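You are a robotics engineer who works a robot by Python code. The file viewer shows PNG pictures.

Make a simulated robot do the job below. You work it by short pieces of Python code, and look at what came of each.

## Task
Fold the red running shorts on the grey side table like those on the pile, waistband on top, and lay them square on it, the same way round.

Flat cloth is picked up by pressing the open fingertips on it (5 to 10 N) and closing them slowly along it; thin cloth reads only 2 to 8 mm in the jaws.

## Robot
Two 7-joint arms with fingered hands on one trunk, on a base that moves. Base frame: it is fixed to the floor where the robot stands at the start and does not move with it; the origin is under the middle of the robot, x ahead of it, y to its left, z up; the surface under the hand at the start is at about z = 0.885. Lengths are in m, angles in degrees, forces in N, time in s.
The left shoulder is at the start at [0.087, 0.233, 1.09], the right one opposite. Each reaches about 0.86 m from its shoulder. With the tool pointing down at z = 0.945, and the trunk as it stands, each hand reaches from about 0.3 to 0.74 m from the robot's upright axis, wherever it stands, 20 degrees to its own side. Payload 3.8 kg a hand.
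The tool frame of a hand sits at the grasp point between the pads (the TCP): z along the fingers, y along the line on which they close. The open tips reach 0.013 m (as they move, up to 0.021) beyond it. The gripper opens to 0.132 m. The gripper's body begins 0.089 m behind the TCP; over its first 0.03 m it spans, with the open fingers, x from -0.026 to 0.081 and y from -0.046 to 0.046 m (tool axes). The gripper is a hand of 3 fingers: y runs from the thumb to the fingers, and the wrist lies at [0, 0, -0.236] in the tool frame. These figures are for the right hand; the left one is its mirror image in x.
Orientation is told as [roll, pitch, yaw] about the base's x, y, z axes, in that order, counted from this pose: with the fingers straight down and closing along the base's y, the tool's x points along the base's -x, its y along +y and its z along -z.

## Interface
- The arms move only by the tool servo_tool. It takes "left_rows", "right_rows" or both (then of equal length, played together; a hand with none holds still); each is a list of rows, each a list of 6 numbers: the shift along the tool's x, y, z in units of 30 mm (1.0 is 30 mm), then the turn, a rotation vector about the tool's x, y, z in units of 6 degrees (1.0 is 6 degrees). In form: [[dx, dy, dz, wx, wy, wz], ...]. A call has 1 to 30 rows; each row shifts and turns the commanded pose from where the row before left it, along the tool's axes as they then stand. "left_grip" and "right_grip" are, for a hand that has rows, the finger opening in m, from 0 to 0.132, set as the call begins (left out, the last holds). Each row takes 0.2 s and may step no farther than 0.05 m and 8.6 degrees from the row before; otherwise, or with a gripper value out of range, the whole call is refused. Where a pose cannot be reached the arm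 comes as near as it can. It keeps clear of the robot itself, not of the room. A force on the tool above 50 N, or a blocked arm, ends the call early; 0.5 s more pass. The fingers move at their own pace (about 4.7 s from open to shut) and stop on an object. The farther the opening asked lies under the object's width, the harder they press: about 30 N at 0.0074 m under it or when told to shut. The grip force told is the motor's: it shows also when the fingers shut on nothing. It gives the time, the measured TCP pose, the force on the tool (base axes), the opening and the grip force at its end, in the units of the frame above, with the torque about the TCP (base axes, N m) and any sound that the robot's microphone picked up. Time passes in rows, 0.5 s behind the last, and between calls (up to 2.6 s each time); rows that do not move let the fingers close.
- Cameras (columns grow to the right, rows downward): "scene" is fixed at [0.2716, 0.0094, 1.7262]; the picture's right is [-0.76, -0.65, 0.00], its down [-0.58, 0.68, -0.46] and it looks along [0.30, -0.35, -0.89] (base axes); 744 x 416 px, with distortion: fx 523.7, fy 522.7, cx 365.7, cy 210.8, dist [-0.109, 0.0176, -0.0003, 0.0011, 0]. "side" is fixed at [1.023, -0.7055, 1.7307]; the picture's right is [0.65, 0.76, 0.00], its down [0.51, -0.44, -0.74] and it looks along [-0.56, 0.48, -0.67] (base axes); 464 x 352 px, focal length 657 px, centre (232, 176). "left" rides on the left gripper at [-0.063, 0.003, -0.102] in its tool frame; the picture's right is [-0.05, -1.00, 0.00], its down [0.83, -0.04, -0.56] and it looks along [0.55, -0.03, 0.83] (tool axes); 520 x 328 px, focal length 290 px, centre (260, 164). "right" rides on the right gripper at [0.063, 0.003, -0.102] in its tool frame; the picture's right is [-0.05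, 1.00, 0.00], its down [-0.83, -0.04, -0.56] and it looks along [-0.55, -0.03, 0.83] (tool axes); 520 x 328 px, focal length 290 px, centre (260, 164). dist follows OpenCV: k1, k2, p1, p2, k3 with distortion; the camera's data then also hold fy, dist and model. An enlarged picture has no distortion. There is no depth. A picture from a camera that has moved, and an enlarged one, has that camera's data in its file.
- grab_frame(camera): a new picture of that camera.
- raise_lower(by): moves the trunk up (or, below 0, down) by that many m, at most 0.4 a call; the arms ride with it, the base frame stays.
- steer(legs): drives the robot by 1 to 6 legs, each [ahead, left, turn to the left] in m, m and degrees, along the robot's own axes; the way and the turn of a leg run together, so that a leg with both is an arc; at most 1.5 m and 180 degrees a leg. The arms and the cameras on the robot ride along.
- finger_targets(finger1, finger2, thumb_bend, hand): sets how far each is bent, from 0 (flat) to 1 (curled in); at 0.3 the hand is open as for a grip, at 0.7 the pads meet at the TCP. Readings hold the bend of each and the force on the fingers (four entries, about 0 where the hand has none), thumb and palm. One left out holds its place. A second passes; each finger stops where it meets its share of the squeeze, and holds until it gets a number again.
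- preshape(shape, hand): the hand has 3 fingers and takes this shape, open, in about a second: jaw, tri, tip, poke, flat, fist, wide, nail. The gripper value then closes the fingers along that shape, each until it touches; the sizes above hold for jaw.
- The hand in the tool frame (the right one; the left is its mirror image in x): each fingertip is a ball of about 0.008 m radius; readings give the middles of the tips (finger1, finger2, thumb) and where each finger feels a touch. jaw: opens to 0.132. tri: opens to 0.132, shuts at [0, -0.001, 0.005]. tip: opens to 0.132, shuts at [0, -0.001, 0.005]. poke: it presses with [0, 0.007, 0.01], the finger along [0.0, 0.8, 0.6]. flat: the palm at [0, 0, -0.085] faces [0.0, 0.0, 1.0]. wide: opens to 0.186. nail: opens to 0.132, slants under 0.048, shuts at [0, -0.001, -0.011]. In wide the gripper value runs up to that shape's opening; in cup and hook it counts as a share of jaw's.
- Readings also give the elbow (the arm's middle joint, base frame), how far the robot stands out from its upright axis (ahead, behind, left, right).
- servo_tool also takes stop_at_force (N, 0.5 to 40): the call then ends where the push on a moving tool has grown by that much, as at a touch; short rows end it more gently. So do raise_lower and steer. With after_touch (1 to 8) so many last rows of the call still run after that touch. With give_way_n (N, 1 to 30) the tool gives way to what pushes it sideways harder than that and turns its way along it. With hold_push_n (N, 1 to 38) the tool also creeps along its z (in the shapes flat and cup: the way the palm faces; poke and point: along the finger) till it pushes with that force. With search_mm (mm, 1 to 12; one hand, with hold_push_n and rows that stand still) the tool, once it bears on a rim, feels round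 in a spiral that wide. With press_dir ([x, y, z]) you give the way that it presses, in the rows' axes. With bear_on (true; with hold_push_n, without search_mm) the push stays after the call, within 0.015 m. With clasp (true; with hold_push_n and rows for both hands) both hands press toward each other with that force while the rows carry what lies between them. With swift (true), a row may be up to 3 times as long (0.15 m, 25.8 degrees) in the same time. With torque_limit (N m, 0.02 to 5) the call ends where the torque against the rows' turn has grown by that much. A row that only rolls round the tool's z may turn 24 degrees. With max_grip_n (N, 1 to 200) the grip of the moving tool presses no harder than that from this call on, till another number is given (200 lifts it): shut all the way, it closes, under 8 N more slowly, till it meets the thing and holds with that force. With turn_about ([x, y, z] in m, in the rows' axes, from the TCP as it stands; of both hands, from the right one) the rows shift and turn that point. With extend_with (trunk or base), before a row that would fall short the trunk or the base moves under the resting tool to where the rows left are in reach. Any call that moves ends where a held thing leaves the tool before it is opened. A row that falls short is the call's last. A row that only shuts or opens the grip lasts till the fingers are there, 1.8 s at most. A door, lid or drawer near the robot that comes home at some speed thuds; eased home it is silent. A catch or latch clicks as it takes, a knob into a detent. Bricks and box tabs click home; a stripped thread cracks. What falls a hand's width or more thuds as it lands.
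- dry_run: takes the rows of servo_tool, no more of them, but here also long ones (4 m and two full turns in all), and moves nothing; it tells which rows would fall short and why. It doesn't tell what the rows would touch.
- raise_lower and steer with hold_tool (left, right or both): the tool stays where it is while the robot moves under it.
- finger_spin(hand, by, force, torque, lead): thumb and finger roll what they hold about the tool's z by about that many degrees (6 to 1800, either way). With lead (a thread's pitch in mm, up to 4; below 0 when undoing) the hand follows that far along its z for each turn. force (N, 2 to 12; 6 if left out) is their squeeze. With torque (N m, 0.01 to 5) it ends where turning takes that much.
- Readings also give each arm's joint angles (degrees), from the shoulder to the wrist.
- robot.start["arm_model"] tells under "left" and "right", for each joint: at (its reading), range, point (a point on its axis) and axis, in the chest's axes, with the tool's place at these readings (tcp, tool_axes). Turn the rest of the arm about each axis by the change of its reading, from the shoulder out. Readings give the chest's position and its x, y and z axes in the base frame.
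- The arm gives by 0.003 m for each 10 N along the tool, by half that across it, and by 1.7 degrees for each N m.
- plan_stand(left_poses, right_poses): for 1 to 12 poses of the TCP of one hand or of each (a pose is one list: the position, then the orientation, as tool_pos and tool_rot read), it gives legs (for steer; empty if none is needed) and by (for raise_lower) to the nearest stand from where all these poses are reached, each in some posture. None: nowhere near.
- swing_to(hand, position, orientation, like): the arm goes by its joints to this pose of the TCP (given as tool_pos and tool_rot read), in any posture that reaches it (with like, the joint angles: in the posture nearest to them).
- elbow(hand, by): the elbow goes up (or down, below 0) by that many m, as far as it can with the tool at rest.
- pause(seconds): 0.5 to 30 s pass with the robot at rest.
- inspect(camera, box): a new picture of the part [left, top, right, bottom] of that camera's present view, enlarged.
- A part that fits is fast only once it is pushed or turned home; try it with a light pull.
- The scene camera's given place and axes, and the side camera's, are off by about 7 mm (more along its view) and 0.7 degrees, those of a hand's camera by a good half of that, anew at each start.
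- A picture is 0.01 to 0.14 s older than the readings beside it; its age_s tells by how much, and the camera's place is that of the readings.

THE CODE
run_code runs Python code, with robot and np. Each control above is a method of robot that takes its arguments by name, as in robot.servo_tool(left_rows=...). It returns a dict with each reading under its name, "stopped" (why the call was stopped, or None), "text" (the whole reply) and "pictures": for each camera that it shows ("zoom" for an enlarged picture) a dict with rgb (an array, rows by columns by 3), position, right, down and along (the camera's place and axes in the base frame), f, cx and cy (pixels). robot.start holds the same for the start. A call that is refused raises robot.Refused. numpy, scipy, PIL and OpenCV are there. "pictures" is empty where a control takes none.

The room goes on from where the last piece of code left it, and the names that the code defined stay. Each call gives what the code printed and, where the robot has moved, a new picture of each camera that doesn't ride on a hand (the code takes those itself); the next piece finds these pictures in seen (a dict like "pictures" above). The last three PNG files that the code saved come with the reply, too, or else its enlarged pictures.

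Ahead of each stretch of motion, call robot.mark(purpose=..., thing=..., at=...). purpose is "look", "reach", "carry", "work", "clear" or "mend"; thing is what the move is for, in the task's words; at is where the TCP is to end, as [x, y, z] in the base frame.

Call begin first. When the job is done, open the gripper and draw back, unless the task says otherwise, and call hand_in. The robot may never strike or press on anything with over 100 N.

Request:
begin()

```text
The code runs in /workdir/runs/start0.
time_s: 0.0
left_tool_pos: [0.5275, -0.0224, 0.9896]
left_tool_rot: [-0.3, -0.1, -0.1]
left_force: [0.0, 0.0, 0.0]
left_ft_torque: [0.0, 0.0, 0.0]
left_opening: 0.132
left_grip_force: 0.0
left_shape: jaw
left_bend: [0.3, 0.3, 0.3]
left_finger forces: [0.0, 0.0, 0.0, 0.0, 0.0, 0.0]
left_fingertips: [[-0.0118, 0.0744, 0.0042], [0.0124, 0.0738, 0.0041], [0.0011, -0.0744, 0.0037]]
left_joint angles: [130.4, 36.0, -76.5, 75.5, -74.3, 96.3, -20.8]
left_elbow: [0.3961, 0.244, 1.184]
right_tool_pos: [0.2966, -0.3261, 1.0867]
right_tool_rot: [0.4, 0.2, 0.1]
right_force: [0.0, 0.0, 0.0]
right_ft_torque: [0.0, 0.0, 0.0]
right_opening: 0.132
right_grip_force: 0.0
right_shape: jaw
right_bend: [0.3, 0.3, 0.3]
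right_finger forces: [0.0, 0.0, 0.1, 0.0, 0.0, 0.0]
right_fingertips: [[0.0132, 0.0751, 0.0053], [-0.0116, 0.0741, 0.0045], [-0.0002, -0.075, 0.0041]]
right_joint angles: [65.9, 130.7, -6.7, 123.7, -40.8, 97.6, 129.8]
right_elbow: [0.0611, -0.4999, 1.2608]
trunk travel left (down, up): [-0.377, 0.104]
robot x, y, heading: [0.0033, -0.0026, 0.1]
stands out: [0.62, 0.28, 0.31, 0.58]
chest position: [0.0404, -0.0001, 1.0768]
chest axes: [[0.8948, 0.0, -0.4465], [0.0, 1.0, 0.0], [0.4465, 0.0, 0.8948]]
at 0 s; pictures: scene, side
```

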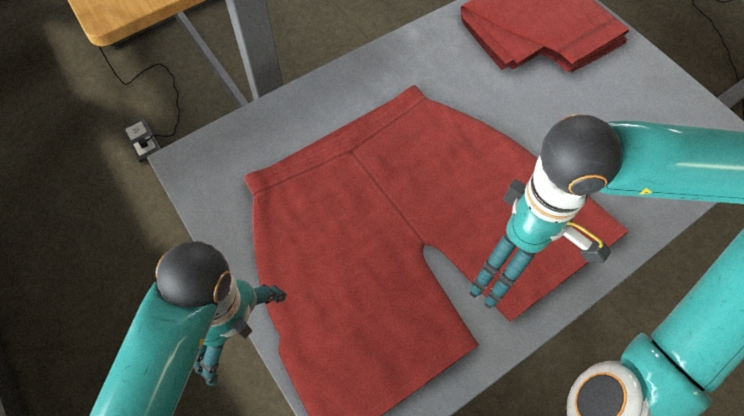

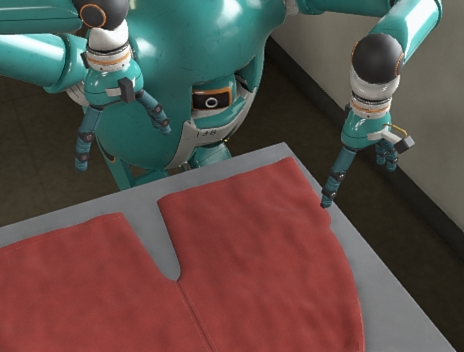

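```python
import numpy as np, cv2, json
from PIL import Image
print(robot.start.keys())
for k,v in robot.start['pictures'].items():
    print(k,{a:(b if a!='rgb' else b.shape) for a,b in v.items()})
print(robot.start['arm_model'])
def save(p,name,scale=1):
    im=Image.fromarray(np.asarray(p['rgb']).astype(np.uint8))
    if scale!=1: im=im.resize((int(im.width*scale),int(im.height*scale)),Image.LANCZOS)
    im.save(name)
r=robot.inspect(camera='scene',box=[440,0,660,110])
pz=r['pictures']['zoom']; print({a:(b if a!='rgb' else b.shape) for a,b in pz.items()})
save(pz,'pile.png')
r=robot.grab_frame(camera='left'); pl=r['pictures']['left']; save(pl,'l.png',2)
r=robot.grab_frame(camera='right'); pr=r['pictures']['right']; save(pr,'r.png',2)
```

```text
dict_keys(['stopped', 'text', 'time_s', 'left_tool_pos', 'left_tool_rot', 'left_force', 'left_ft_torque', 'left_opening', 'left_grip_force', 'left_shape', 'left_bend', 'left_finger forces', 'left_fingertips', 'left_joint angles', 'left_elbow', 'right_tool_pos', 'right_tool_rot', 'right_force', 'right_ft_torque', 'right_opening', 'right_grip_force', 'right_shape', 'right_bend', 'right_finger forces', 'right_fingertips', 'right_joint angles', 'right_elbow', 'trunk travel left (down, up)', 'robot x, y, heading', 'stands out', 'chest position', 'chest axes', 'pictures', 'arm_model'])
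scene {'position': array([0.2716, 0.0094, 1.7262]), 'right': array([-0.7612, -0.6485,  0.    ]), 'down': array([-0.5762,  0.6763, -0.4588]), 'along': array([ 0.2976, -0.3492, -0.8885]), 'f': 523.7, 'cx': 365.7, 'cy': 210.8, 'fy': 522.7, 'dist': array([-0.109 ,  0.0176, -0.0003,  0.0011,  0.    ]), 'model': 'radial', 'age_s': 0.094, 'rgb': (416, 744, 3)}
right {'position': array([ 0.2342, -0.3234,  1.1897]), 'right': array([0.0519, 0.9986, 0.0071]), 'down': array([ 0.8323, -0.0472,  0.5523]), 'along': array([ 0.5519, -0.0227, -0.8336]), 'f': 289.7, 'cx': 260.0, 'cy': 164.0, 'age_s': 0.093, 'rgb': (328, 520, 3)}
left {'position': array([ 0.5907, -0.0191,  1.0912]), 'right': array([ 0.0492, -0.9988,  0.0052]), 'down': array([-0.8317, -0.0381,  0.5539]), 'along': array([-0.553 , -0.0316, -0.8326]), 'f': 289.7, 'cx': 260.0, 'cy': 164.0, 'age_s': 0.079, 'rgb': (328, 520, 3)}
side {'position': array([ 1.023 , -0.7055,  1.7307]), 'right': array([0.6502, 0.7597, 0.    ]), 'down': array([ 0.5087, -0.4354, -0.7427]), 'along': array([-0.5643,  0.4829, -0.6696]), 'f': 656.8, 'cx': 232.0, 'cy': 176.0, 'age_s': 0.092, 'rgb': (352, 464, 3)}
{'left': {'at': [130.45, 35.95, -76.46, 75.52, -74.33, 96.3, -20.79], 'range': [[-66.0, 170.0], [-23.0, 147.0], [-147.0, 147.0], [2.0, 144.0], [-164.0, 164.0], [-115.0, 115.0], [-172.0, 172.0]], 'point': [[0.02, 0.1739, 0.0], [0.0355, 0.233, 0.0321], [0.1052, 0.2451, 0.0981], [0.2704, 0.2442, 0.2547], [0.3155, 0.1666, 0.2983], [0.3688, -0.0214, 0.3508], [0.3934, -0.0217, 0.3016]], 'axis': [[0.0, -0.9553, -0.2955], [-0.6488, -0.2249, 0.727], [-0.7206, -0.1257, -0.6819], [0.688, -0.0076, -0.7256], [-0.2634, 0.9291, -0.2595], [0.8369, 0.3539, 0.4176], [-0.4481, 0.0047, 0.894]], 'slides': [False, False, False, False, False, False, False], 'tcp': [0.4747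, -0.0225, 0.1395], 'tool_axes': [[-0.894, 0.0012, -0.4481], [0.0031, 1.0, -0.0036], [0.4481, -0.0047, -0.894]]}, 'right': {'at': [65.92, 130.71, -6.67, 123.73, -40.81, 97.62, 129.84], 'range': [[-66.0, 170.0], [-23.0, 147.0], [-147.0, 147.0], [2.0, 144.0], [-164.0, 164.0], [-115.0, 115.0], [-172.0, 172.0]], 'point': [[0.02, -0.1739, 0.0], [0.0386, -0.2393, 0.0115], [0.0034, -0.3194, 0.0528], [-0.064, -0.5, 0.1739], [-0.0056, -0.4564, 0.242], [0.1199, -0.3279, 0.3352], [0.1443, -0.3275, 0.2859]], 'axis': [[0.0, -0.9553, 0.2955], [-0.408, -0.2698, -0.8722], [-0.3644, -0.8278, 0.4265], [-0.7841, 0.5198, 0.3392], [0.6202, 0.635, 0.4605], [-0.5778, 0.7669, -0.2794], [0.4436, 0.0078, -0.8962]], 'slides': [False, False, False, False, False, False, False], 'tcp': [0.2247, -0.3261, 0.1233], 'tool_axes': [[-0.8962, -0.0015, -0.4437], [-0.0048, 1.0, 0.0063], [0.4436, 0.0078, -0.8962]]}}
{'position': array([0.2716, 0.0094, 1.7262]), 'right': array([-0.7612, -0.6485,  0.    ]), 'down': array([-0.5762,  0.6763, -0.4588]), 'along': array([ 0.2976, -0.3492, -0.8885]), 'f': 1656.2, 'cx': -236.3, 'cy': 720.9, 'age_s': 0.094, 'rgb': (417, 744, 3)}
at 0 s; pictures: pile.png, l.png, r.png
```

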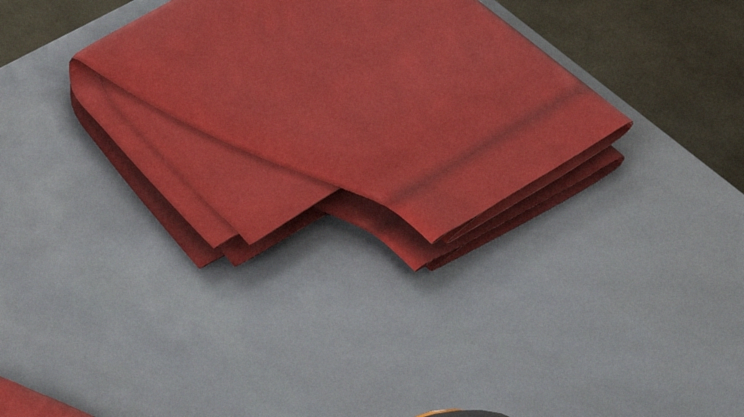

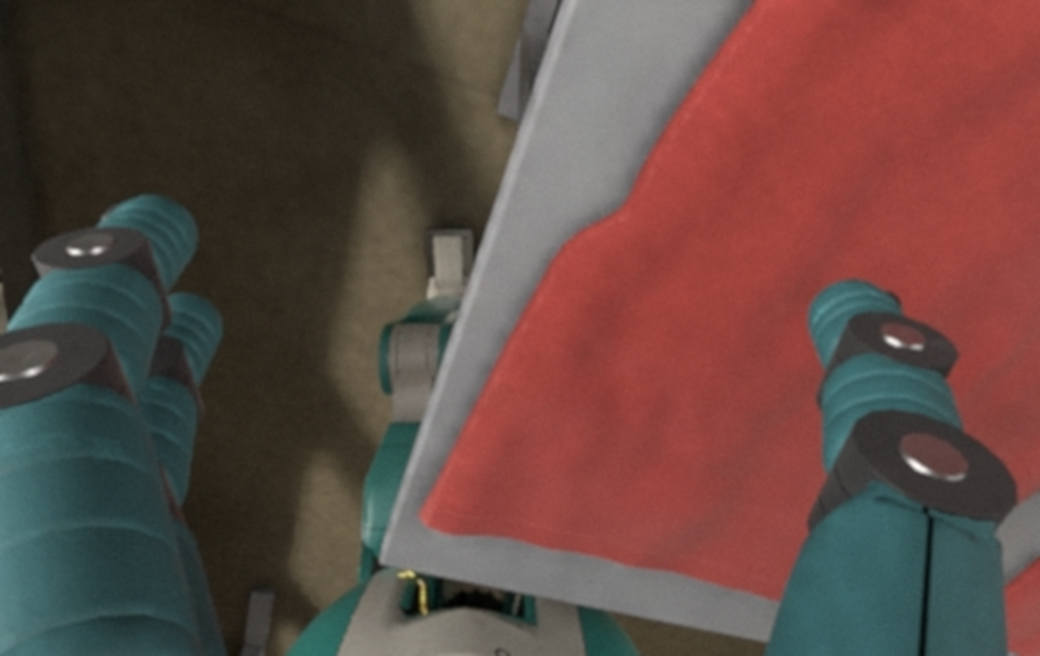

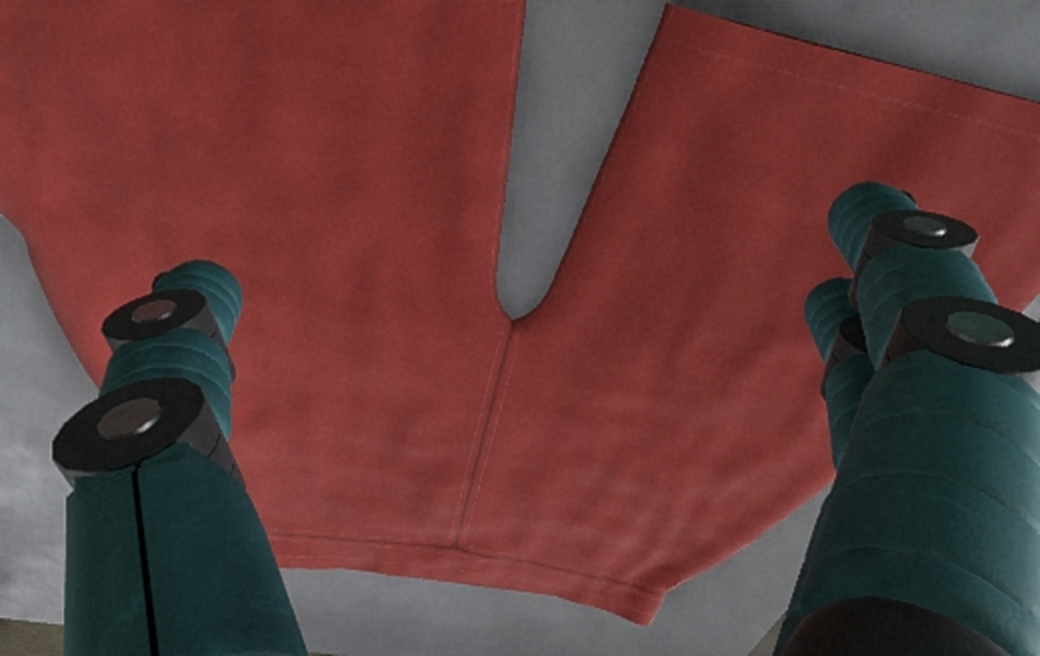

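```python
def proj(p,P):
    P=np.asarray(P,float); d=P-np.asarray(p['position'])
    x=d@np.asarray(p['right']); y=d@np.asarray(p['down']); z=d@np.asarray(p['along'])
    zz=np.where(z>1e-3,z,np.nan)
    x=x/zz; y=y/zz
    if 'dist' in p and p['dist'] is not None:
        k1,k2,p1,p2,k3=p['dist']; r2=x*x+y*y
        f=1+k1*r2+k2*r2**2+k3*r2**3
        x,y=x*f+2*p1*x*y+p2*(r2+2*x*x), y*f+p1*(r2+2*y*y)+2*p2*x*y
    return np.stack([p['cx']+p['f']*x,p['cy']+p.get('fy',p['f'])*y],-1)
def ray(p,uv):
    u,v=uv
    x=(u-p['cx'])/p['f']; y=(v-p['cy'])/p.get('fy',p['f'])
    if 'dist' in p and p['dist'] is not None:
        K=np.eye(3); q=cv2.undistortPointsIter(np.array([[[x,y]]],float),K,np.array(p['dist'],float),None,None,(3,100,1e-9))[0,0]; x,y=q
    d=x*np.asarray(p['right'])+y*np.asarray(p['down'])+np.asarray(p['along'])
    return np.asarray(p['position']),d/np.linalg.norm(d)
def hit(p,uv,z=0.885):
    o,d=ray(p,uv); return o+d*(z-o[2])/d[2]
def tri(obs):
    A=np.zeros((3,3));b=np.zeros(3)
    for p,uv in obs:
        o,d=ray(p,uv); M=np.eye(3)-np.outer(d,d); A+=M;b+=M@o
    X=np.linalg.solve(A,b)
    return X,[np.round(proj(p,X)-uv,1) for p,uv in obs]
def ortho(p,z=0.885,xr=(0.1,1.0),yr=(-1.2,0.15),s=800,grid=True):
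    # up = +x, left = +y
    xs=np.arange(xr[1],xr[0],-1/s); ys=np.arange(yr[1],yr[0],-1/s)
    X,Y=np.meshgrid(xs,ys,indexing='ij')
    uv=proj(p,np.stack([X,Y,np.full_like(X,z)],-1)); uv=np.nan_to_num(uv,nan=-10).astype(np.float32)
    im=cv2.remap(np.asarray(p['rgb']).astype(np.uint8),uv[...,0],uv[...,1],cv2.INTER_CUBIC)
    im=np.ascontiguousarray(im)
    if grid:
        ov=im.copy()
        for x in np.arange(np.ceil(xr[0]*10-1e-6)/10,xr[1]+1e-6,0.1):
            r=int(round((xr[1]-x)*s)); cv2.line(ov,(0,r),(im.shape[1],r),(255,255,0),1); cv2.putText(im,'%.1f'%x,(2,r-2),0,0.4,(255,255,0),1);cv2.putText(ov,'%.1f'%x,(2,r-2),0,0.4,(255,255,0),1)
        for y in np.arange(np.ceil(yr[0]*10-1e-6)/10,yr[1]+1e-6,0.1):
            c=int(round((yr[1]-y)*s)); cv2.line(ov,(c,0),(c,im.shape[0]),(255,255,0),1); cv2.putText(im,'%.1f'%y,(c+2,12),0,0.4,(255,255,0),1);cv2.putText(ov,'%.1f'%y,(c+2,12),0,0.4,(255,255,0),1)
        im=cv2.addWeighted(im,0.7,ov,0.3,0)
    return im
S0=robot.start['pictures']
Image.fromarray(ortho(S0['scene'])).save('o1.png')
Image.fromarray(ortho(S0['side'])).save('o2.png')
Image.fromarray(ortho(pr)).save('o3.png')
```

```text
at 0 s; pictures: o1.png, o2.png, o3.png
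```

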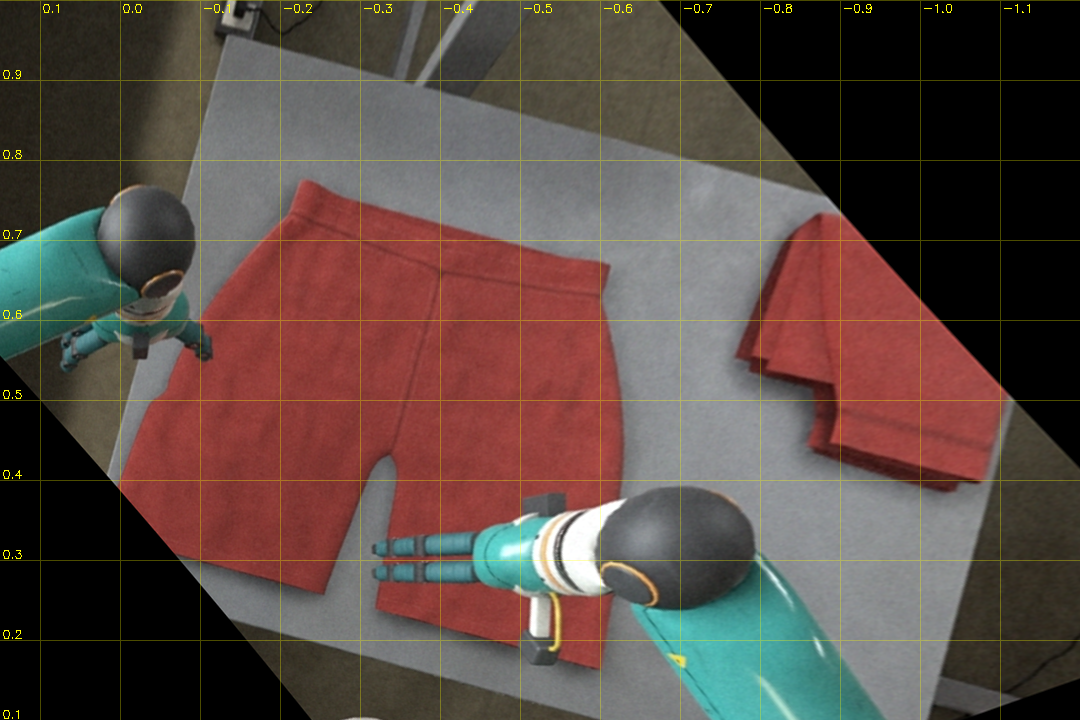

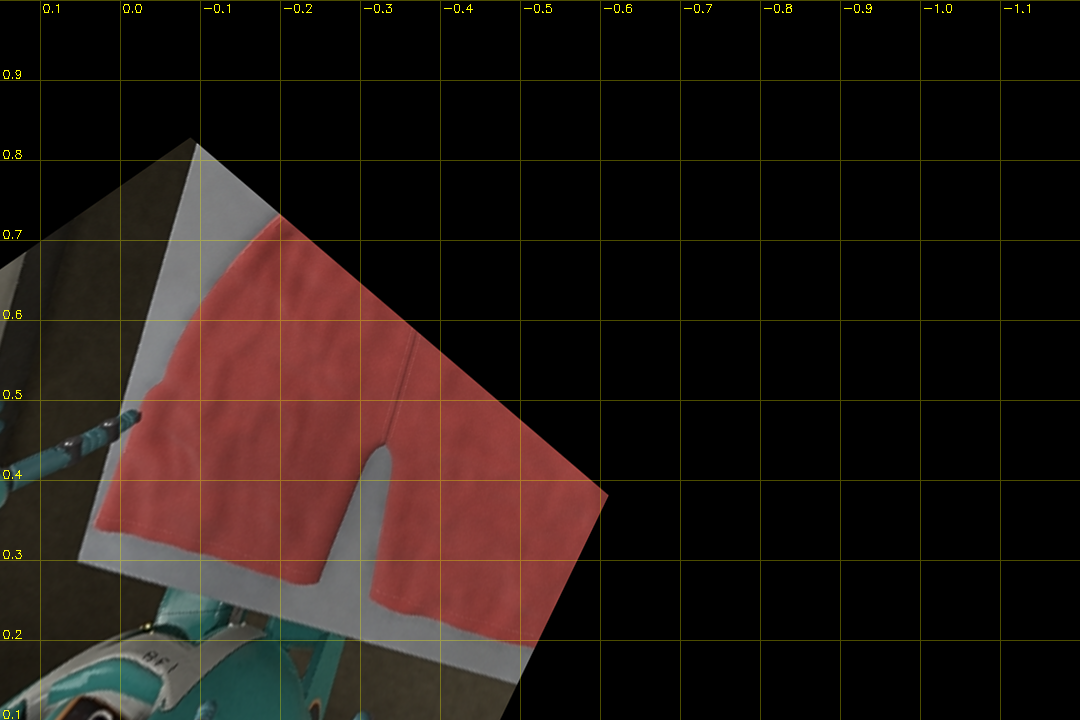

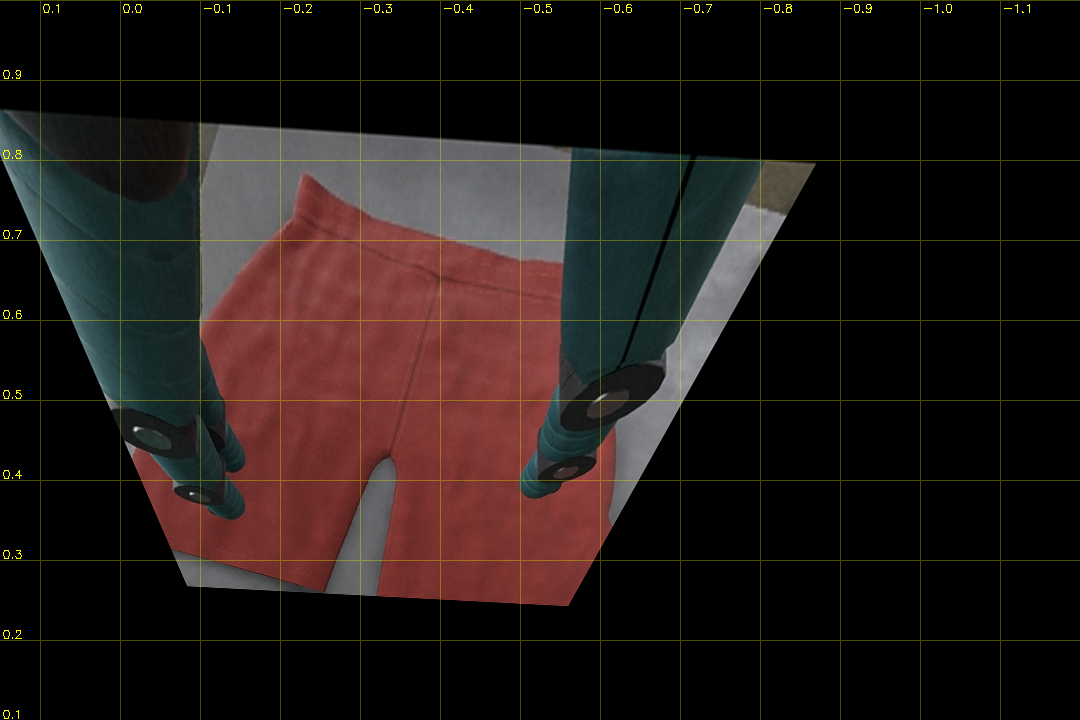

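```python
TH=np.radians(-15.0)
U=np.array([np.cos(TH),np.sin(TH),0]); V=np.array([-np.sin(TH),np.cos(TH),0])
def T2B(u,v,z=0.885): return u*U+v*V+np.array([0,0,z])
def B2T(P): P=np.asarray(P); return np.array([P@U,P@V,P[2]])
def orthoT(p,z=0.885,ur=(0.2,1.0),vr=(-1.0,0.2),s=900,grid=0.1):
    us=ur[1]-(np.arange(int((ur[1]-ur[0])*s)))/s; vs=vr[1]-(np.arange(int((vr[1]-vr[0])*s)))/s
    A,B=np.meshgrid(us,vs,indexing='ij')
    P=A[...,None]*U+B[...,None]*V+np.array([0,0,z])
    uv=np.nan_to_num(proj(p,P),nan=-10).astype(np.float32)
    im=np.ascontiguousarray(cv2.remap(np.asarray(p['rgb']).astype(np.uint8),uv[...,0],uv[...,1],cv2.INTER_CUBIC))
    if grid:
        ov=im.copy()
        for x in np.arange(np.ceil(ur[0]/grid-1e-6)*grid,ur[1]+1e-6,grid):
            r=int(round((ur[1]-x)*s)); cv2.line(ov,(0,r),(im.shape[1],r),(255,255,0),1)
            for I in (im,ov): cv2.putText(I,'%.2f'%x,(2,r-2),0,0.4,(255,255,0),1)
        for y in np.arange(np.ceil(vr[0]/grid-1e-6)*grid,vr[1]+1e-6,grid):
            c=int(round((vr[1]-y)*s)); cv2.line(ov,(c,0),(c,im.shape[0]),(255,255,0),1)
            for I in (im,ov): cv2.putText(I,'%.2f'%y,(c+2,12),0,0.4,(255,255,0),1)
        im=cv2.addWeighted(im,0.75,ov,0.25,0)
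    return im
def sv(im,n): Image.fromarray(im).save(n)
sv(orthoT(S0['scene']),'o1.png')
sv(orthoT(pz,z=0.915,ur=(0.55,1.0),vr=(-1.0,-0.55),s=2000,grid=0.05),'o2.png')
z2=robot.inspect(camera='scene',box=[450,10,570,80])['pictures']['zoom']
z3=robot.inspect(camera='scene',box=[530,0,650,75])['pictures']['zoom']
im=np.vstack([z2['rgb'],z3['rgb']]).astype(float); im=np.clip((im/255)**0.7*255*1.1,0,255).astype(np.uint8); sv(im,'o3.png')
```

```text
at 0 s; pictures: o1.png, o2.png, o3.png
```

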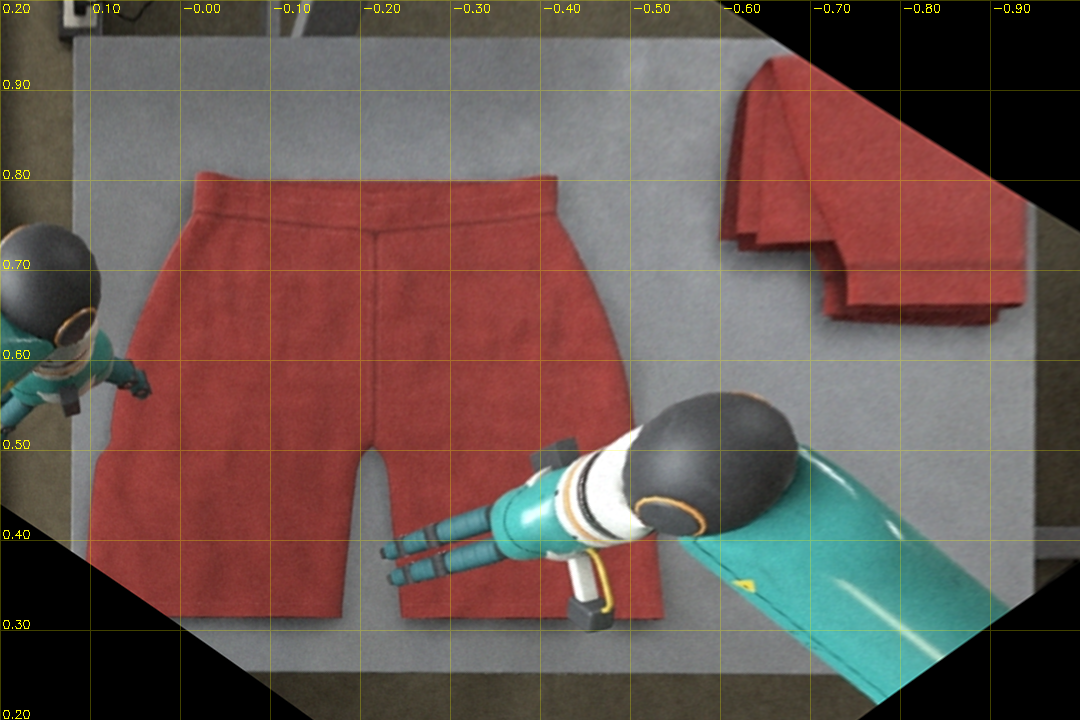

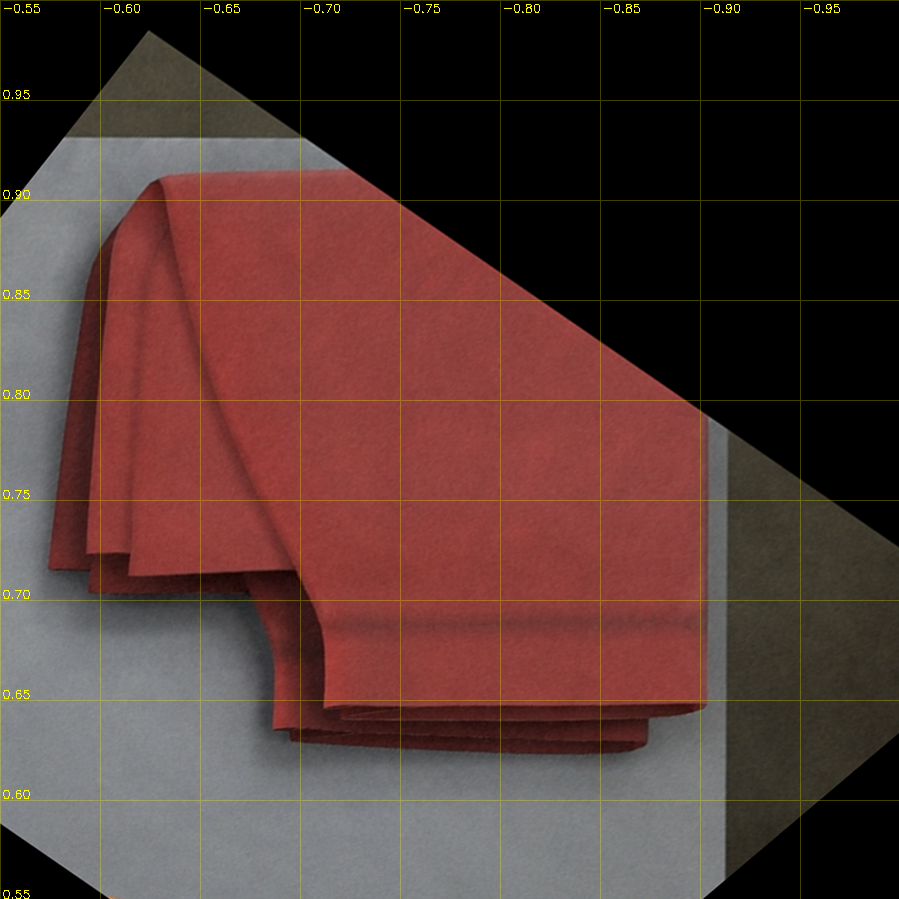

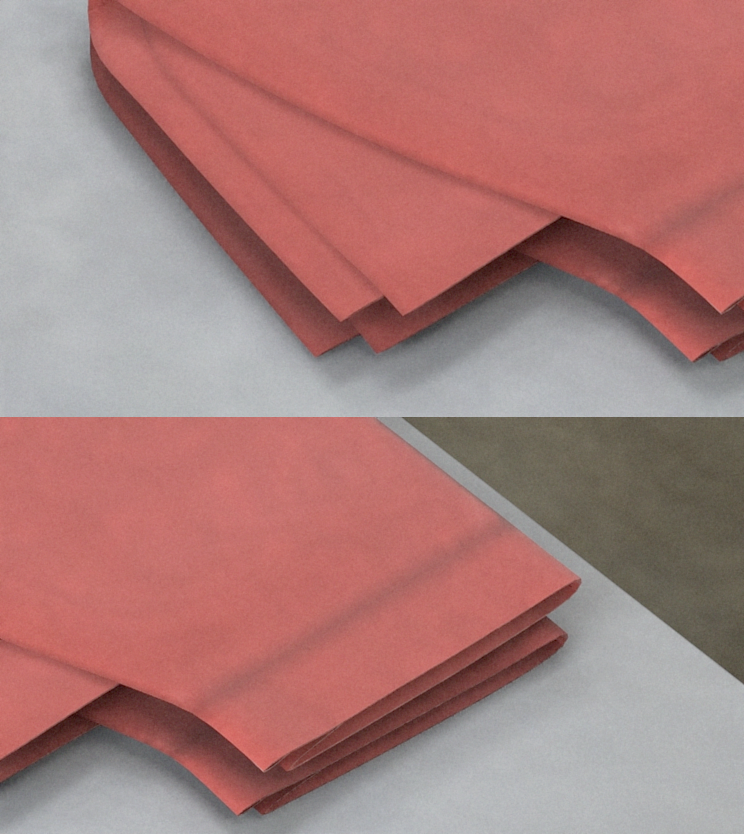

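```python
z=robot.inspect(camera='side',box=[70,0,330,200])['pictures']['zoom']; 
im=np.clip((z['rgb']/255.)**0.7*255,0,255).astype(np.uint8); sv(cv2.resize(im,None,fx=2,fy=2,interpolation=cv2.INTER_CUBIC),'o1.png'); zside=z
z=robot.inspect(camera='left',box=[100,130,400,328])['pictures']['zoom']; zleft=z
im=np.clip((z['rgb']/255.)**0.7*255,0,255).astype(np.uint8); sv(cv2.resize(im,None,fx=2,fy=2,interpolation=cv2.INTER_CUBIC),'o2.png')
im=np.clip((S0['scene']['rgb']/255.)**0.55*255,0,255).astype(np.uint8); sv(cv2.resize(im,None,fx=2,fy=2,interpolation=cv2.INTER_CUBIC),'o3.png')
for x in (0.70,0.75,0.8,0.9,1.0):
    r=robot.plan_stand(left_poses=[[x,0.1,0.90,0,0,0]],right_poses=[[x,-0.1,0.90,0,0,0]]); print(x,r['text'])
```

```text
0.7 legs: [[0.225, 0.225, 0.0], [0.0, 0.0, -15.0]]
by: 0.0
0.75 legs: [[0.45, 0.3, 0.0]]
by: 0.0
0.8 legs: [[0.375, 0.3, 0.0], [0.0, 0.0, -15.0]]
by: 0.0
0.9 legs: [[0.6, 0.3, 0.0]]
by: 0.0
1.0 legs: [[0.675, 0.225, 0.0]]
by: 0.0
at 0 s; pictures: scene, side, o1.png, o2.png, o3.png
```

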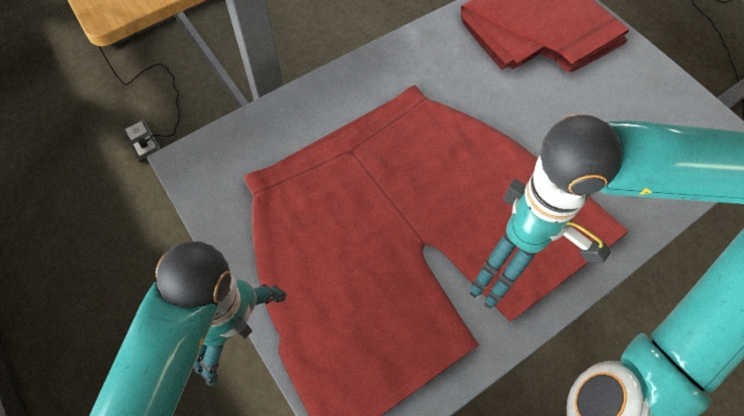

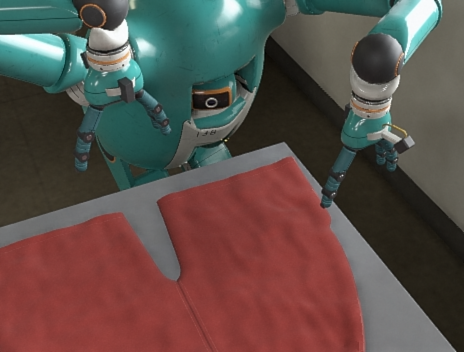

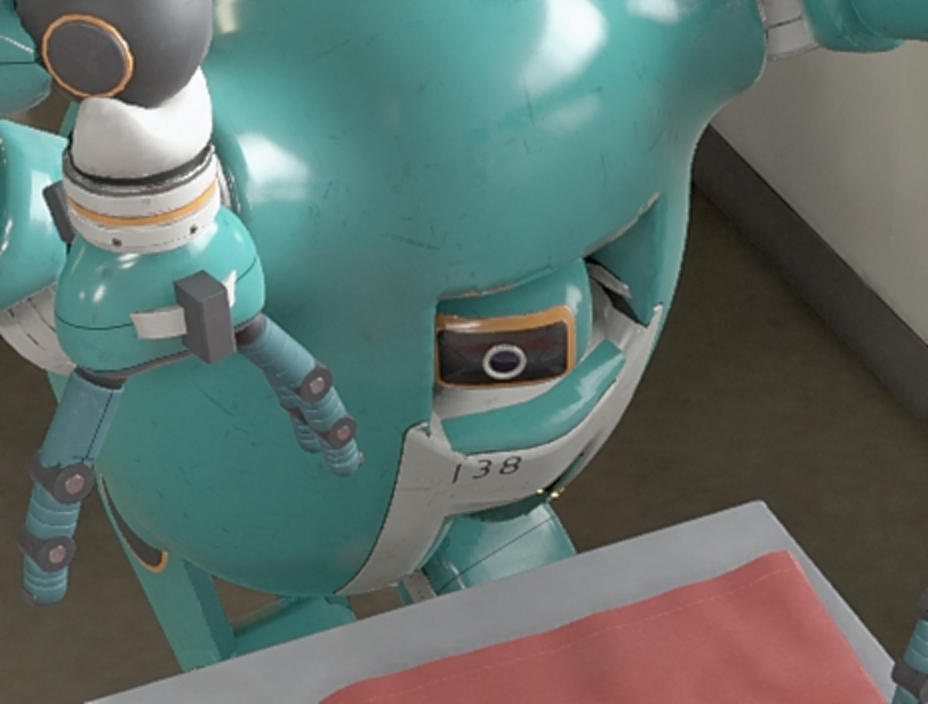

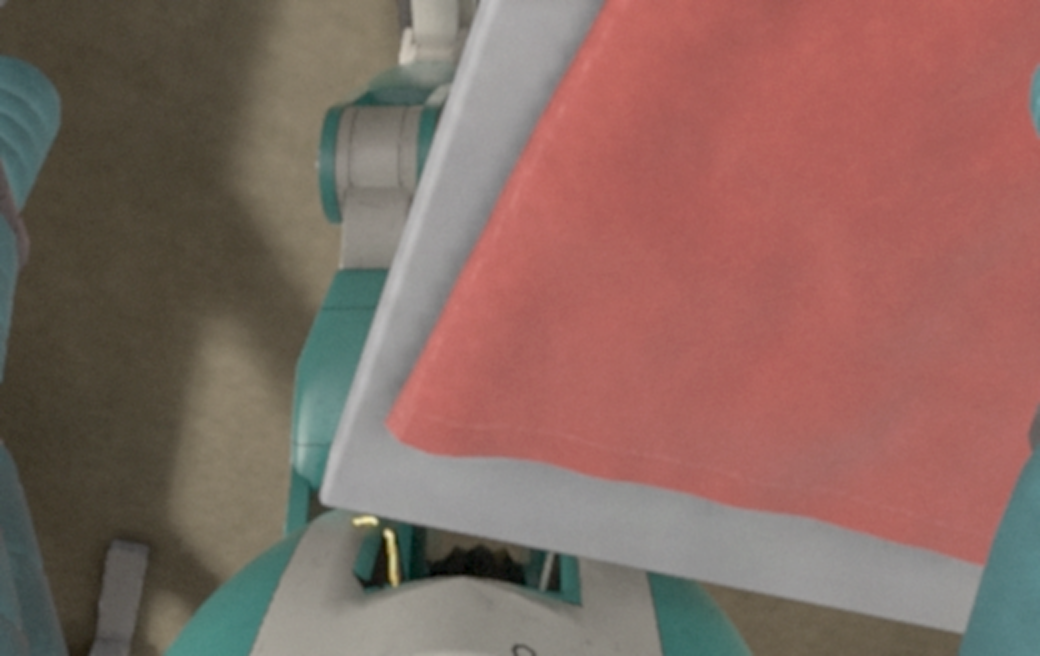

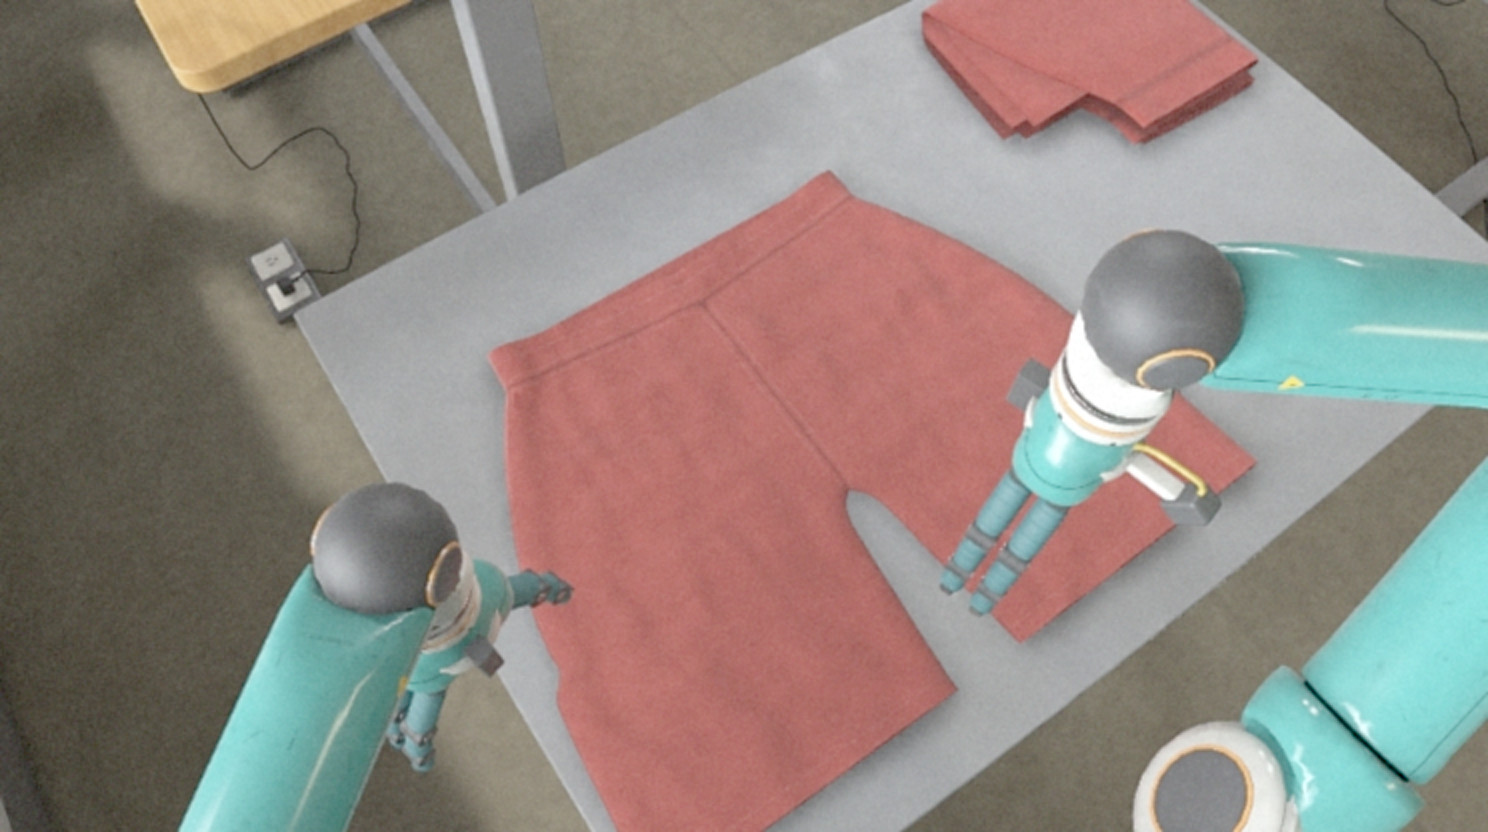

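```python
from scipy.spatial.transform import Rotation as Rot
from scipy.optimize import least_squares
print('cable',tri([(zside,(545/2,493/2)),(zleft,(365/2,522/2))]))
print('8',tri([(zside,(511/2,465/2)),(zleft,(523/2,654/2))]))
print('table corner',tri([(zside,(762/2,502/2)),(zleft,(322/2,499/2))]))
print('hem corner',tri([(zside,(789/2,551/2)),(zleft,(387/2,428/2))]))
AM=robot.start['arm_model']
R0=np.diag([-1.,1,-1])
def rpy2R(rpy): return Rot.from_euler('xyz',rpy,degrees=True).as_matrix()@R0
def R2rpy(R): return Rot.from_matrix(R@R0.T).as_euler('xyz',degrees=True)
def fk(h,q):
    m=AM[h]; R=np.eye(3); t=np.zeros(3); pts=[]
    for i in range(7):
        a=np.array(m['axis'][i]); a/=np.linalg.norm(a); p=np.array(m['point'][i])
        pts.append(R@p+t)
        Ri=Rot.from_rotvec(a*np.radians(q[i]-m['at'][i])).as_matrix()
        t=R@(p-Ri@p)+t; R=R@Ri
    return R@np.array(m['tcp'])+t, R@np.array(m['tool_axes']).T, np.array(pts)
st=robot.start
Cp=np.array(st['chest position']); Ca=np.array(st['chest axes']).T
for h in ('left','right'):
    p,R,pts=fk(h,st[h+'_joint angles']); print(h,(Cp+Ca@p).round(4),R2rpy(Ca@R).round(1)); print((Cp+pts@Ca.T).round(3))
print(st['text'])
```

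```text
cable (array([0.09755851, 0.05911716, 0.76649774]), [array([ 0.1, -2.6]), array([ 1.7, -2.9])])
8 (array([ 0.17208301, -0.0286298 ,  0.87705591]), [array([ 0.1, -1.2]), array([ 0.8, -1.7])])
table corner (array([0.31474798, 0.0395397 , 0.90163141]), [array([ 0.1, -1.8]), array([ 1.9, -3. ])])
hem corner (array([0.35985418, 0.01576036, 0.90801523]), [array([-0.2, -2.3]), array([ 2.1, -4.3])])
left [ 0.5277 -0.022   0.9892] [-0.3 -0.   0. ]
[[ 0.058  0.174  1.068]
 [ 0.087  0.233  1.09 ]
 [ 0.178  0.245  1.118]
 [ 0.396  0.244  1.184]
 [ 0.456  0.167  1.203]
 [ 0.528 -0.021  1.226]
 [ 0.528 -0.021  1.171]]
right [ 0.2966 -0.3262  1.0867] [0.5 0.2 0.1]
[[ 0.058 -0.174  1.068]
 [ 0.08  -0.239  1.07 ]
 [ 0.067 -0.32   1.123]
 [ 0.061 -0.5    1.261]
 [ 0.144 -0.457  1.296]
 [ 0.298 -0.328  1.323]
 [ 0.297 -0.328  1.268]]
time_s: 0.0
left_tool_pos: [0.5275, -0.0224, 0.9896]
left_tool_rot: [-0.3, -0.1, -0.1]
left_force: [0.0, 0.0, 0.0]
left_ft_torque: [0.0, 0.0, 0.0]
left_opening: 0.132
left_grip_force: 0.0
left_shape: jaw
left_bend: [0.3, 0.3, 0.3]
left_finger forces: [0.0, 0.0, 0.0, 0.0, 0.0, 0.0]
left_fingertips: [[-0.0118, 0.0744, 0.0042], [0.0124, 0.0738, 0.0041], [0.0011, -0.0744, 0.0037]]
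left_joint angles: [130.4, 36.0, -76.5, 75.5, -74.3, 96.3, -20.8]
left_elbow: [0.3961, 0.244, 1.184]
right_tool_pos: [0.2966, -0.3261, 1.0867]
right_tool_rot: [0.4, 0.2, 0.1]
right_force: [0.0, 0.0, 0.0]
right_ft_torque: [0.0, 0.0, 0.0]
right_opening: 0.132
right_grip_force: 0.0
right_shape: jaw
right_bend: [0.3, 0.3, 0.3]
right_finger forces: [0.0, 0.0, 0.1, 0.0, 0.0, 0.0]
right_fingertips: [[0.0132, 0.0751, 0.0053], [-0.0116, 0.0741, 0.0045], [-0.0002, -0.075, 0.0041]]
right_joint angles: [65.9, 130.7, -6.7, 123.7, -40.8, 97.6, 129.8]
right_elbow: [0.0611, -0.4999, 1.2608]
trunk travel left (down, up): [-0.377, 0.104]
robot x, y, heading: [0.0033, -0.0026, 0.1]
stands out: [0.62, 0.28, 0.31, 0.58]
chest position: [0.0404, -0.0001, 1.0768]
chest axes: [[0.8948, 0.0, -0.4465], [0.0, 1.0, 0.0], [0.4465, 0.0, 0.8948]]
at 0 s; pictures: none, as the robot has not moved
```

```python
def Rz(a): return Rot.from_euler('z',a,degrees=True).as_matrix()
def Rx(a): return Rot.from_euler('x',a,degrees=True).as_matrix()
def Ry(a): return Rot.from_euler('y',a,degrees=True).as_matrix()
def toolR(yaw=0,fwd=0,left=0):
    # in table frame: yaw about z; fwd: fingers point toward +U; left: wrist leans to +V
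    return Rz(-15)@Rx(-left)@Ry(-fwd)@Rz(yaw)@R0
print(B2T(toolR(0,20,0)[:,2]),B2T(toolR(0,0,20)[:,2]))
Cp0=np.array([0.0371,0.0025,1.0768]); Ca0=Ca.copy()
def stand(u,v,psi): 
    p=T2B(u,v,0); return (p,Rz(psi-15))
def to_robot(S,P,R): return S[1].T@(P-S[0]), S[1].T@R
def ik(h,P,R,q0,w=1e-4):
    lo,hi=np.array(AM[h]['range']).T
    q0=np.clip(np.array(q0,float),lo+.5,hi-.5)
    def f(q):
        p,Rr,_=fk(h,q)
        return np.r_[(Cp0+Ca0@p-P)*10,Rot.from_matrix(Ca0@Rr@R.T).as_rotvec()*2,w*(q-q0)]
    s=least_squares(f,q0,bounds=(lo,hi),x_scale=30)
    p,Rr,pts=fk(h,s.x)
    return s.x,np.linalg.norm(Cp0+Ca0@p-P),np.degrees(np.linalg.norm(Rot.from_matrix(Ca0@Rr@R.T).as_rotvec())),Cp0+pts@Ca0.T
qL=np.array(st['left_joint angles']); qR=np.array(st['right_joint angles'])
for (u,v,psi) in [(0.02,-0.25,-22),(0.02,-0.3,-22),(0.02,-0.3,-30),(0.02,-0.25,-30),(0.02,-0.25,-38),(0.0,-0.35,-30)]:
    S=stand(u,v,psi)
    P,R=to_robot(S,T2B(0.78,-0.385,0.90),toolR()); a=ik('left',P,R,qL)
    P2,R2=to_robot(S,T2B(0.335,-0.50,0.90),toolR()); b=ik('right',P2,R2,qR)
    print(u,v,psi,P.round(3),a[0].round(0),round(a[1],4),round(a[2],1),'|',P2.round(3),b[0].round(0),round(b[1],4),round(b[2],1))
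for (u,v,psi) in [(0.02,0.1,-40),(0.02,0.15,-40),(0.04,0.2,-40),(0.04,0.2,-48),(0.02,0.15,-48)]:
    S=stand(u,v,psi)
    P,R=to_robot(S,T2B(0.78,-0.04,0.91),toolR(0,0,20)); a=ik('left',P,R,qL)
    P2,R2=to_robot(S,T2B(0.335,0.08,0.91),toolR()); b=ik('right',P2,R2,qR)
    print(u,v,psi,P.round(3),a[0].round(0),round(a[1],4),round(a[2],1),'|',P2.round(3),b[0].round(0),round(b[1],4),round(b[2],1))
```

```text
[ 3.42020143e-01 -1.01795099e-17 -9.39692621e-01] [-1.37723814e-17 -3.42020143e-01 -9.39692621e-01]
0.02 -0.25 -22 [0.755 0.16  0.9  ] [121.  25. -87.  11. -78.  85. -56.] 0.0229 7.7 | [ 0.386 -0.114  0.9  ] [-51. 147.  90. 121. -75.  77. 147.] 0.0079 2.6
0.02 -0.3 -22 [0.737 0.206 0.9  ] [120.  29. -87.  11. -78.  89. -60.] 0.0135 4.6 | [ 0.367 -0.067  0.9  ] [-50. 147.  90. 126. -75.  70. 152.] 0.0254 8.2
0.02 -0.3 -30 [0.701 0.306 0.9  ] [118.  39. -84.  14. -81.  94. -59.] 0.0001 0.0 | [ 0.373 -0.016  0.9  ] [-50. 147.  90. 127. -76.  63. 145.] 0.0497 15.2
0.02 -0.25 -30 [0.726 0.263 0.9  ] [119.  33. -87.  11. -78.  90. -57.] 0.0089 3.0 | [ 0.398 -0.059  0.9  ] [-51. 147.  90. 122. -75.  69. 140.] 0.0324 10.3
0.02 -0.25 -38 [0.682 0.362 0.9  ] [115.  52. -83.  31. -80.  92. -48.] 0.0 0.0 | [ 0.402 -0.003  0.9  ] [-51. 147.  90. 123. -76.  61. 134.] 0.0589 17.7
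0.0 -0.35 -30 [0.693 0.36  0.9  ] [116.  43. -84.  12. -81.  94. -65.] 0.0002 0.1 | [0.365 0.038 0.9  ] [-49. 147.  90. 129. -77.  56. 148.] 0.0763 21.7
0.02 0.1 -40 [0.672 0.381 0.91 ] [107.  72. -74.  55. -70.  78. -43.] 0.0 0.0 | [0.254 0.187 0.91 ] [-44. 147.  90. 141. -77.  38. 152.] 0.1695 36.6
0.02 0.15 -40 [0.704 0.343 0.91 ] [109.  63. -74.  45. -72.  79. -44.] 0.0 0.0 | [0.286 0.149 0.91 ] [-45. 147.  90. 138. -77.  42. 148.] 0.1409 33.1
0.04 0.2 -40 [0.721 0.292 0.91 ] [111.  57. -74.  43. -74.  78. -40.] 0.0 0.0 | [0.303 0.098 0.91 ] [-45. 147.  90. 136. -75.  48. 146.] 0.1073 27.8
0.04 0.2 -48 [0.674 0.389 0.91 ] [107.  74. -75.  58. -72.  75. -34.] 0.0 0.0 | [0.287 0.139 0.91 ] [-45. 147.  90. 138. -76.  43. 140.] 0.1342 32.1
0.02 0.15 -48 [0.65  0.438 0.91 ] [105.  80. -76.  59. -69.  75. -40.] 0.0 0.0 | [0.263 0.187 0.91 ] [-44. 147.  90. 140. -77.  38. 143.] 0.1691 36.7
at 0 s; pictures: none, as the robot has not moved
```

```python
def rows_between(P0,Ra,P1,Rb,n):
    rows=[];P=P0.copy();R=Ra.copy()
    rv=Rot.from_matrix(Ra.T@Rb).as_rotvec()
    for i in range(1,n+1):
        Pn=P0+(P1-P0)*i/n; Rn=Ra@Rot.from_rotvec(rv*i/n).as_matrix()
        rows.append(list(R.T@(Pn-P)/0.03)+list(np.degrees(Rot.from_matrix(R.T@Rn).as_rotvec())/6)); P,R=Pn,Rn
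    return rows
def rows_poses(P0,Ra,poses):
    rows=[];P=np.array(P0,float);R=Ra
    for Pn,Rn in poses:
        rows.append([float(x) for x in list(R.T@(Pn-P)/0.03)+list(np.degrees(Rot.from_matrix(R.T@Rn).as_rotvec())/6)]); P,R=Pn,Rn
    return rows
def pose(r,h): return np.array(r[h+'_tool_pos']),rpy2R(r[h+'_tool_rot'])
for yaw in (0,180):
  for (u,v,psi,pv) in [(0.02,-0.3,-30,-0.5),(0.04,0.2,-45,0.08)]:
    S=stand(u,v,psi)
    P2,R2=to_robot(S,T2B(0.335,pv,0.90),toolR(yaw))
    for seed in ([130,36,-76,75,-74,96,-20],[100,60,-50,110,-60,96,60],[80,60,-20,110,-60,96,100],[100,60,-50,110,-60,96,-100]):
        b=ik('right',P2,R2,seed); print(yaw,u,v,psi,P2.round(3),R2rpy(R2).round(0),b[0].round(0),round(b[1],4),round(b[2],1),b[3][3].round(2))
PL0,RL0=pose(st,'left'); PR0,RR0=pose(st,'right')
S=stand(0.02,-0.3,-30)
a=to_robot(S,T2B(0.78,-0.385,0.90),toolR()); b=to_robot(S,T2B(0.335,-0.5,0.90),toolR())
r=robot.dry_run(left_rows=rows_between(PL0,RL0,a[0],a[1],12),right_rows=rows_between(PR0,RR0,b[0],b[1],12)); print(r)
```

```text
0 0.02 -0.3 -30 [ 0.373 -0.016  0.9  ] [ 0.  0. 30.] [ 142.   48. -100.  120.  -69.   67.  153.] 0.0 0.0 [ 0.36 -0.29  1.24]
0 0.02 -0.3 -30 [ 0.373 -0.016  0.9  ] [ 0.  0. 30.] [112.  44. -66. 119. -84.  96. 160.] 0.0 0.0 [ 0.4  -0.31  1.1 ]
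0 0.02 -0.3 -30 [ 0.373 -0.016  0.9  ] [ 0.  0. 30.] [100.  37. -51. 119. -91. 111. 161.] 0.0 0.0 [ 0.4  -0.29  1.03]
0 0.02 -0.3 -30 [ 0.373 -0.016  0.9  ] [ 0.  0. 30.] [ 123.   43.  -76.  131.  -90.   90. -172.] 0.0327 16.5 [ 0.4  -0.29  1.15]
0 0.04 0.2 -45 [0.293 0.124 0.9  ] [ 0.  0. 45.] [ 170.   16. -115.  107.  -36.   45.  132.] 0.0 0.0 [ 0.27 -0.1   1.33]
0 0.04 0.2 -45 [0.293 0.124 0.9  ] [ 0.  0. 45.] [123.  18. -70. 107. -83.  92. 161.] 0.0 0.0 [ 0.4  -0.16  1.12]
0 0.04 0.2 -45 [0.293 0.124 0.9  ] [ 0.  0. 45.] [111.  13. -59. 107. -93. 107. 161.] 0.0 0.0 [ 0.39 -0.14  1.05]
0 0.04 0.2 -45 [0.293 0.124 0.9  ] [ 0.  0. 45.] [ 133.   20.  -78.  121.  -90.   83. -172.] 0.0301 16.7 [ 0.39 -0.15  1.17]
180 0.02 -0.3 -30 [ 0.373 -0.016  0.9  ] [   0.    0. -150.] [121.  47. -75. 120. -80.  87. -21.] 0.0 0.0 [ 0.39 -0.31  1.15]
180 0.02 -0.3 -30 [ 0.373 -0.016  0.9  ] [   0.    0. -150.] [108.  42. -61. 119. -86. 101. -19.] 0.0 0.0 [ 0.4  -0.31  1.08]
180 0.02 -0.3 -30 [ 0.373 -0.016  0.9  ] [   0.    0. -150.] [101.  37. -52. 119. -90. 111. -19.] 0.0 0.0 [ 0.4  -0.3   1.03]
180 0.02 -0.3 -30 [ 0.373 -0.016  0.9  ] [   0.    0. -150.] [112.  44. -65. 119. -84.  97. -20.] 0.0 0.0 [ 0.4  -0.31  1.1 ]
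180 0.04 0.2 -45 [0.293 0.124 0.9  ] [   0.    0. -135.] [128.  20. -75. 108. -80.  87. -20.] 0.0 0.0 [ 0.39 -0.16  1.15]
180 0.04 0.2 -45 [0.293 0.124 0.9  ] [   0.    0. -135.] [119.  17. -67. 107. -86.  97. -19.] 0.0 0.0 [ 0.4  -0.15  1.1 ]
180 0.04 0.2 -45 [0.293 0.124 0.9  ] [   0.    0. -135.] [113.  13. -61. 107. -91. 105. -18.] 0.0 0.0 [ 0.4  -0.15  1.06]
180 0.04 0.2 -45 [0.293 0.124 0.9  ] [   0.    0. -135.] [122.  18. -70. 107. -84.  93. -19.] 0.0 0.0 [ 0.4  -0.16  1.12]
{'stopped': None, 'text': 'every row is in reach\nleft fingertips at the last pose, as now bent (base frame): [[0.674, 0.376, 0.895], [0.653, 0.364, 0.895], [0.738, 0.241, 0.896]]\nright fingertips at the last pose, as now bent (base frame): [[0.326, 0.042, 0.895], [0.347, 0.054, 0.895], [0.411, -0.081, 0.896]]', 'every row is in reach': '', 'left fingertips at the last pose, as now bent (base frame)': [[0.674, 0.376, 0.895], [0.653, 0.364, 0.895], [0.738, 0.241, 0.896]], 'right fingertips at the last pose, as now bent (base frame)': [[0.326, 0.042, 0.895], [0.347, 0.054, 0.895], [0.411, -0.081, 0.896]], 'pictures': {}}
at 0 s; pictures: scene, side
```

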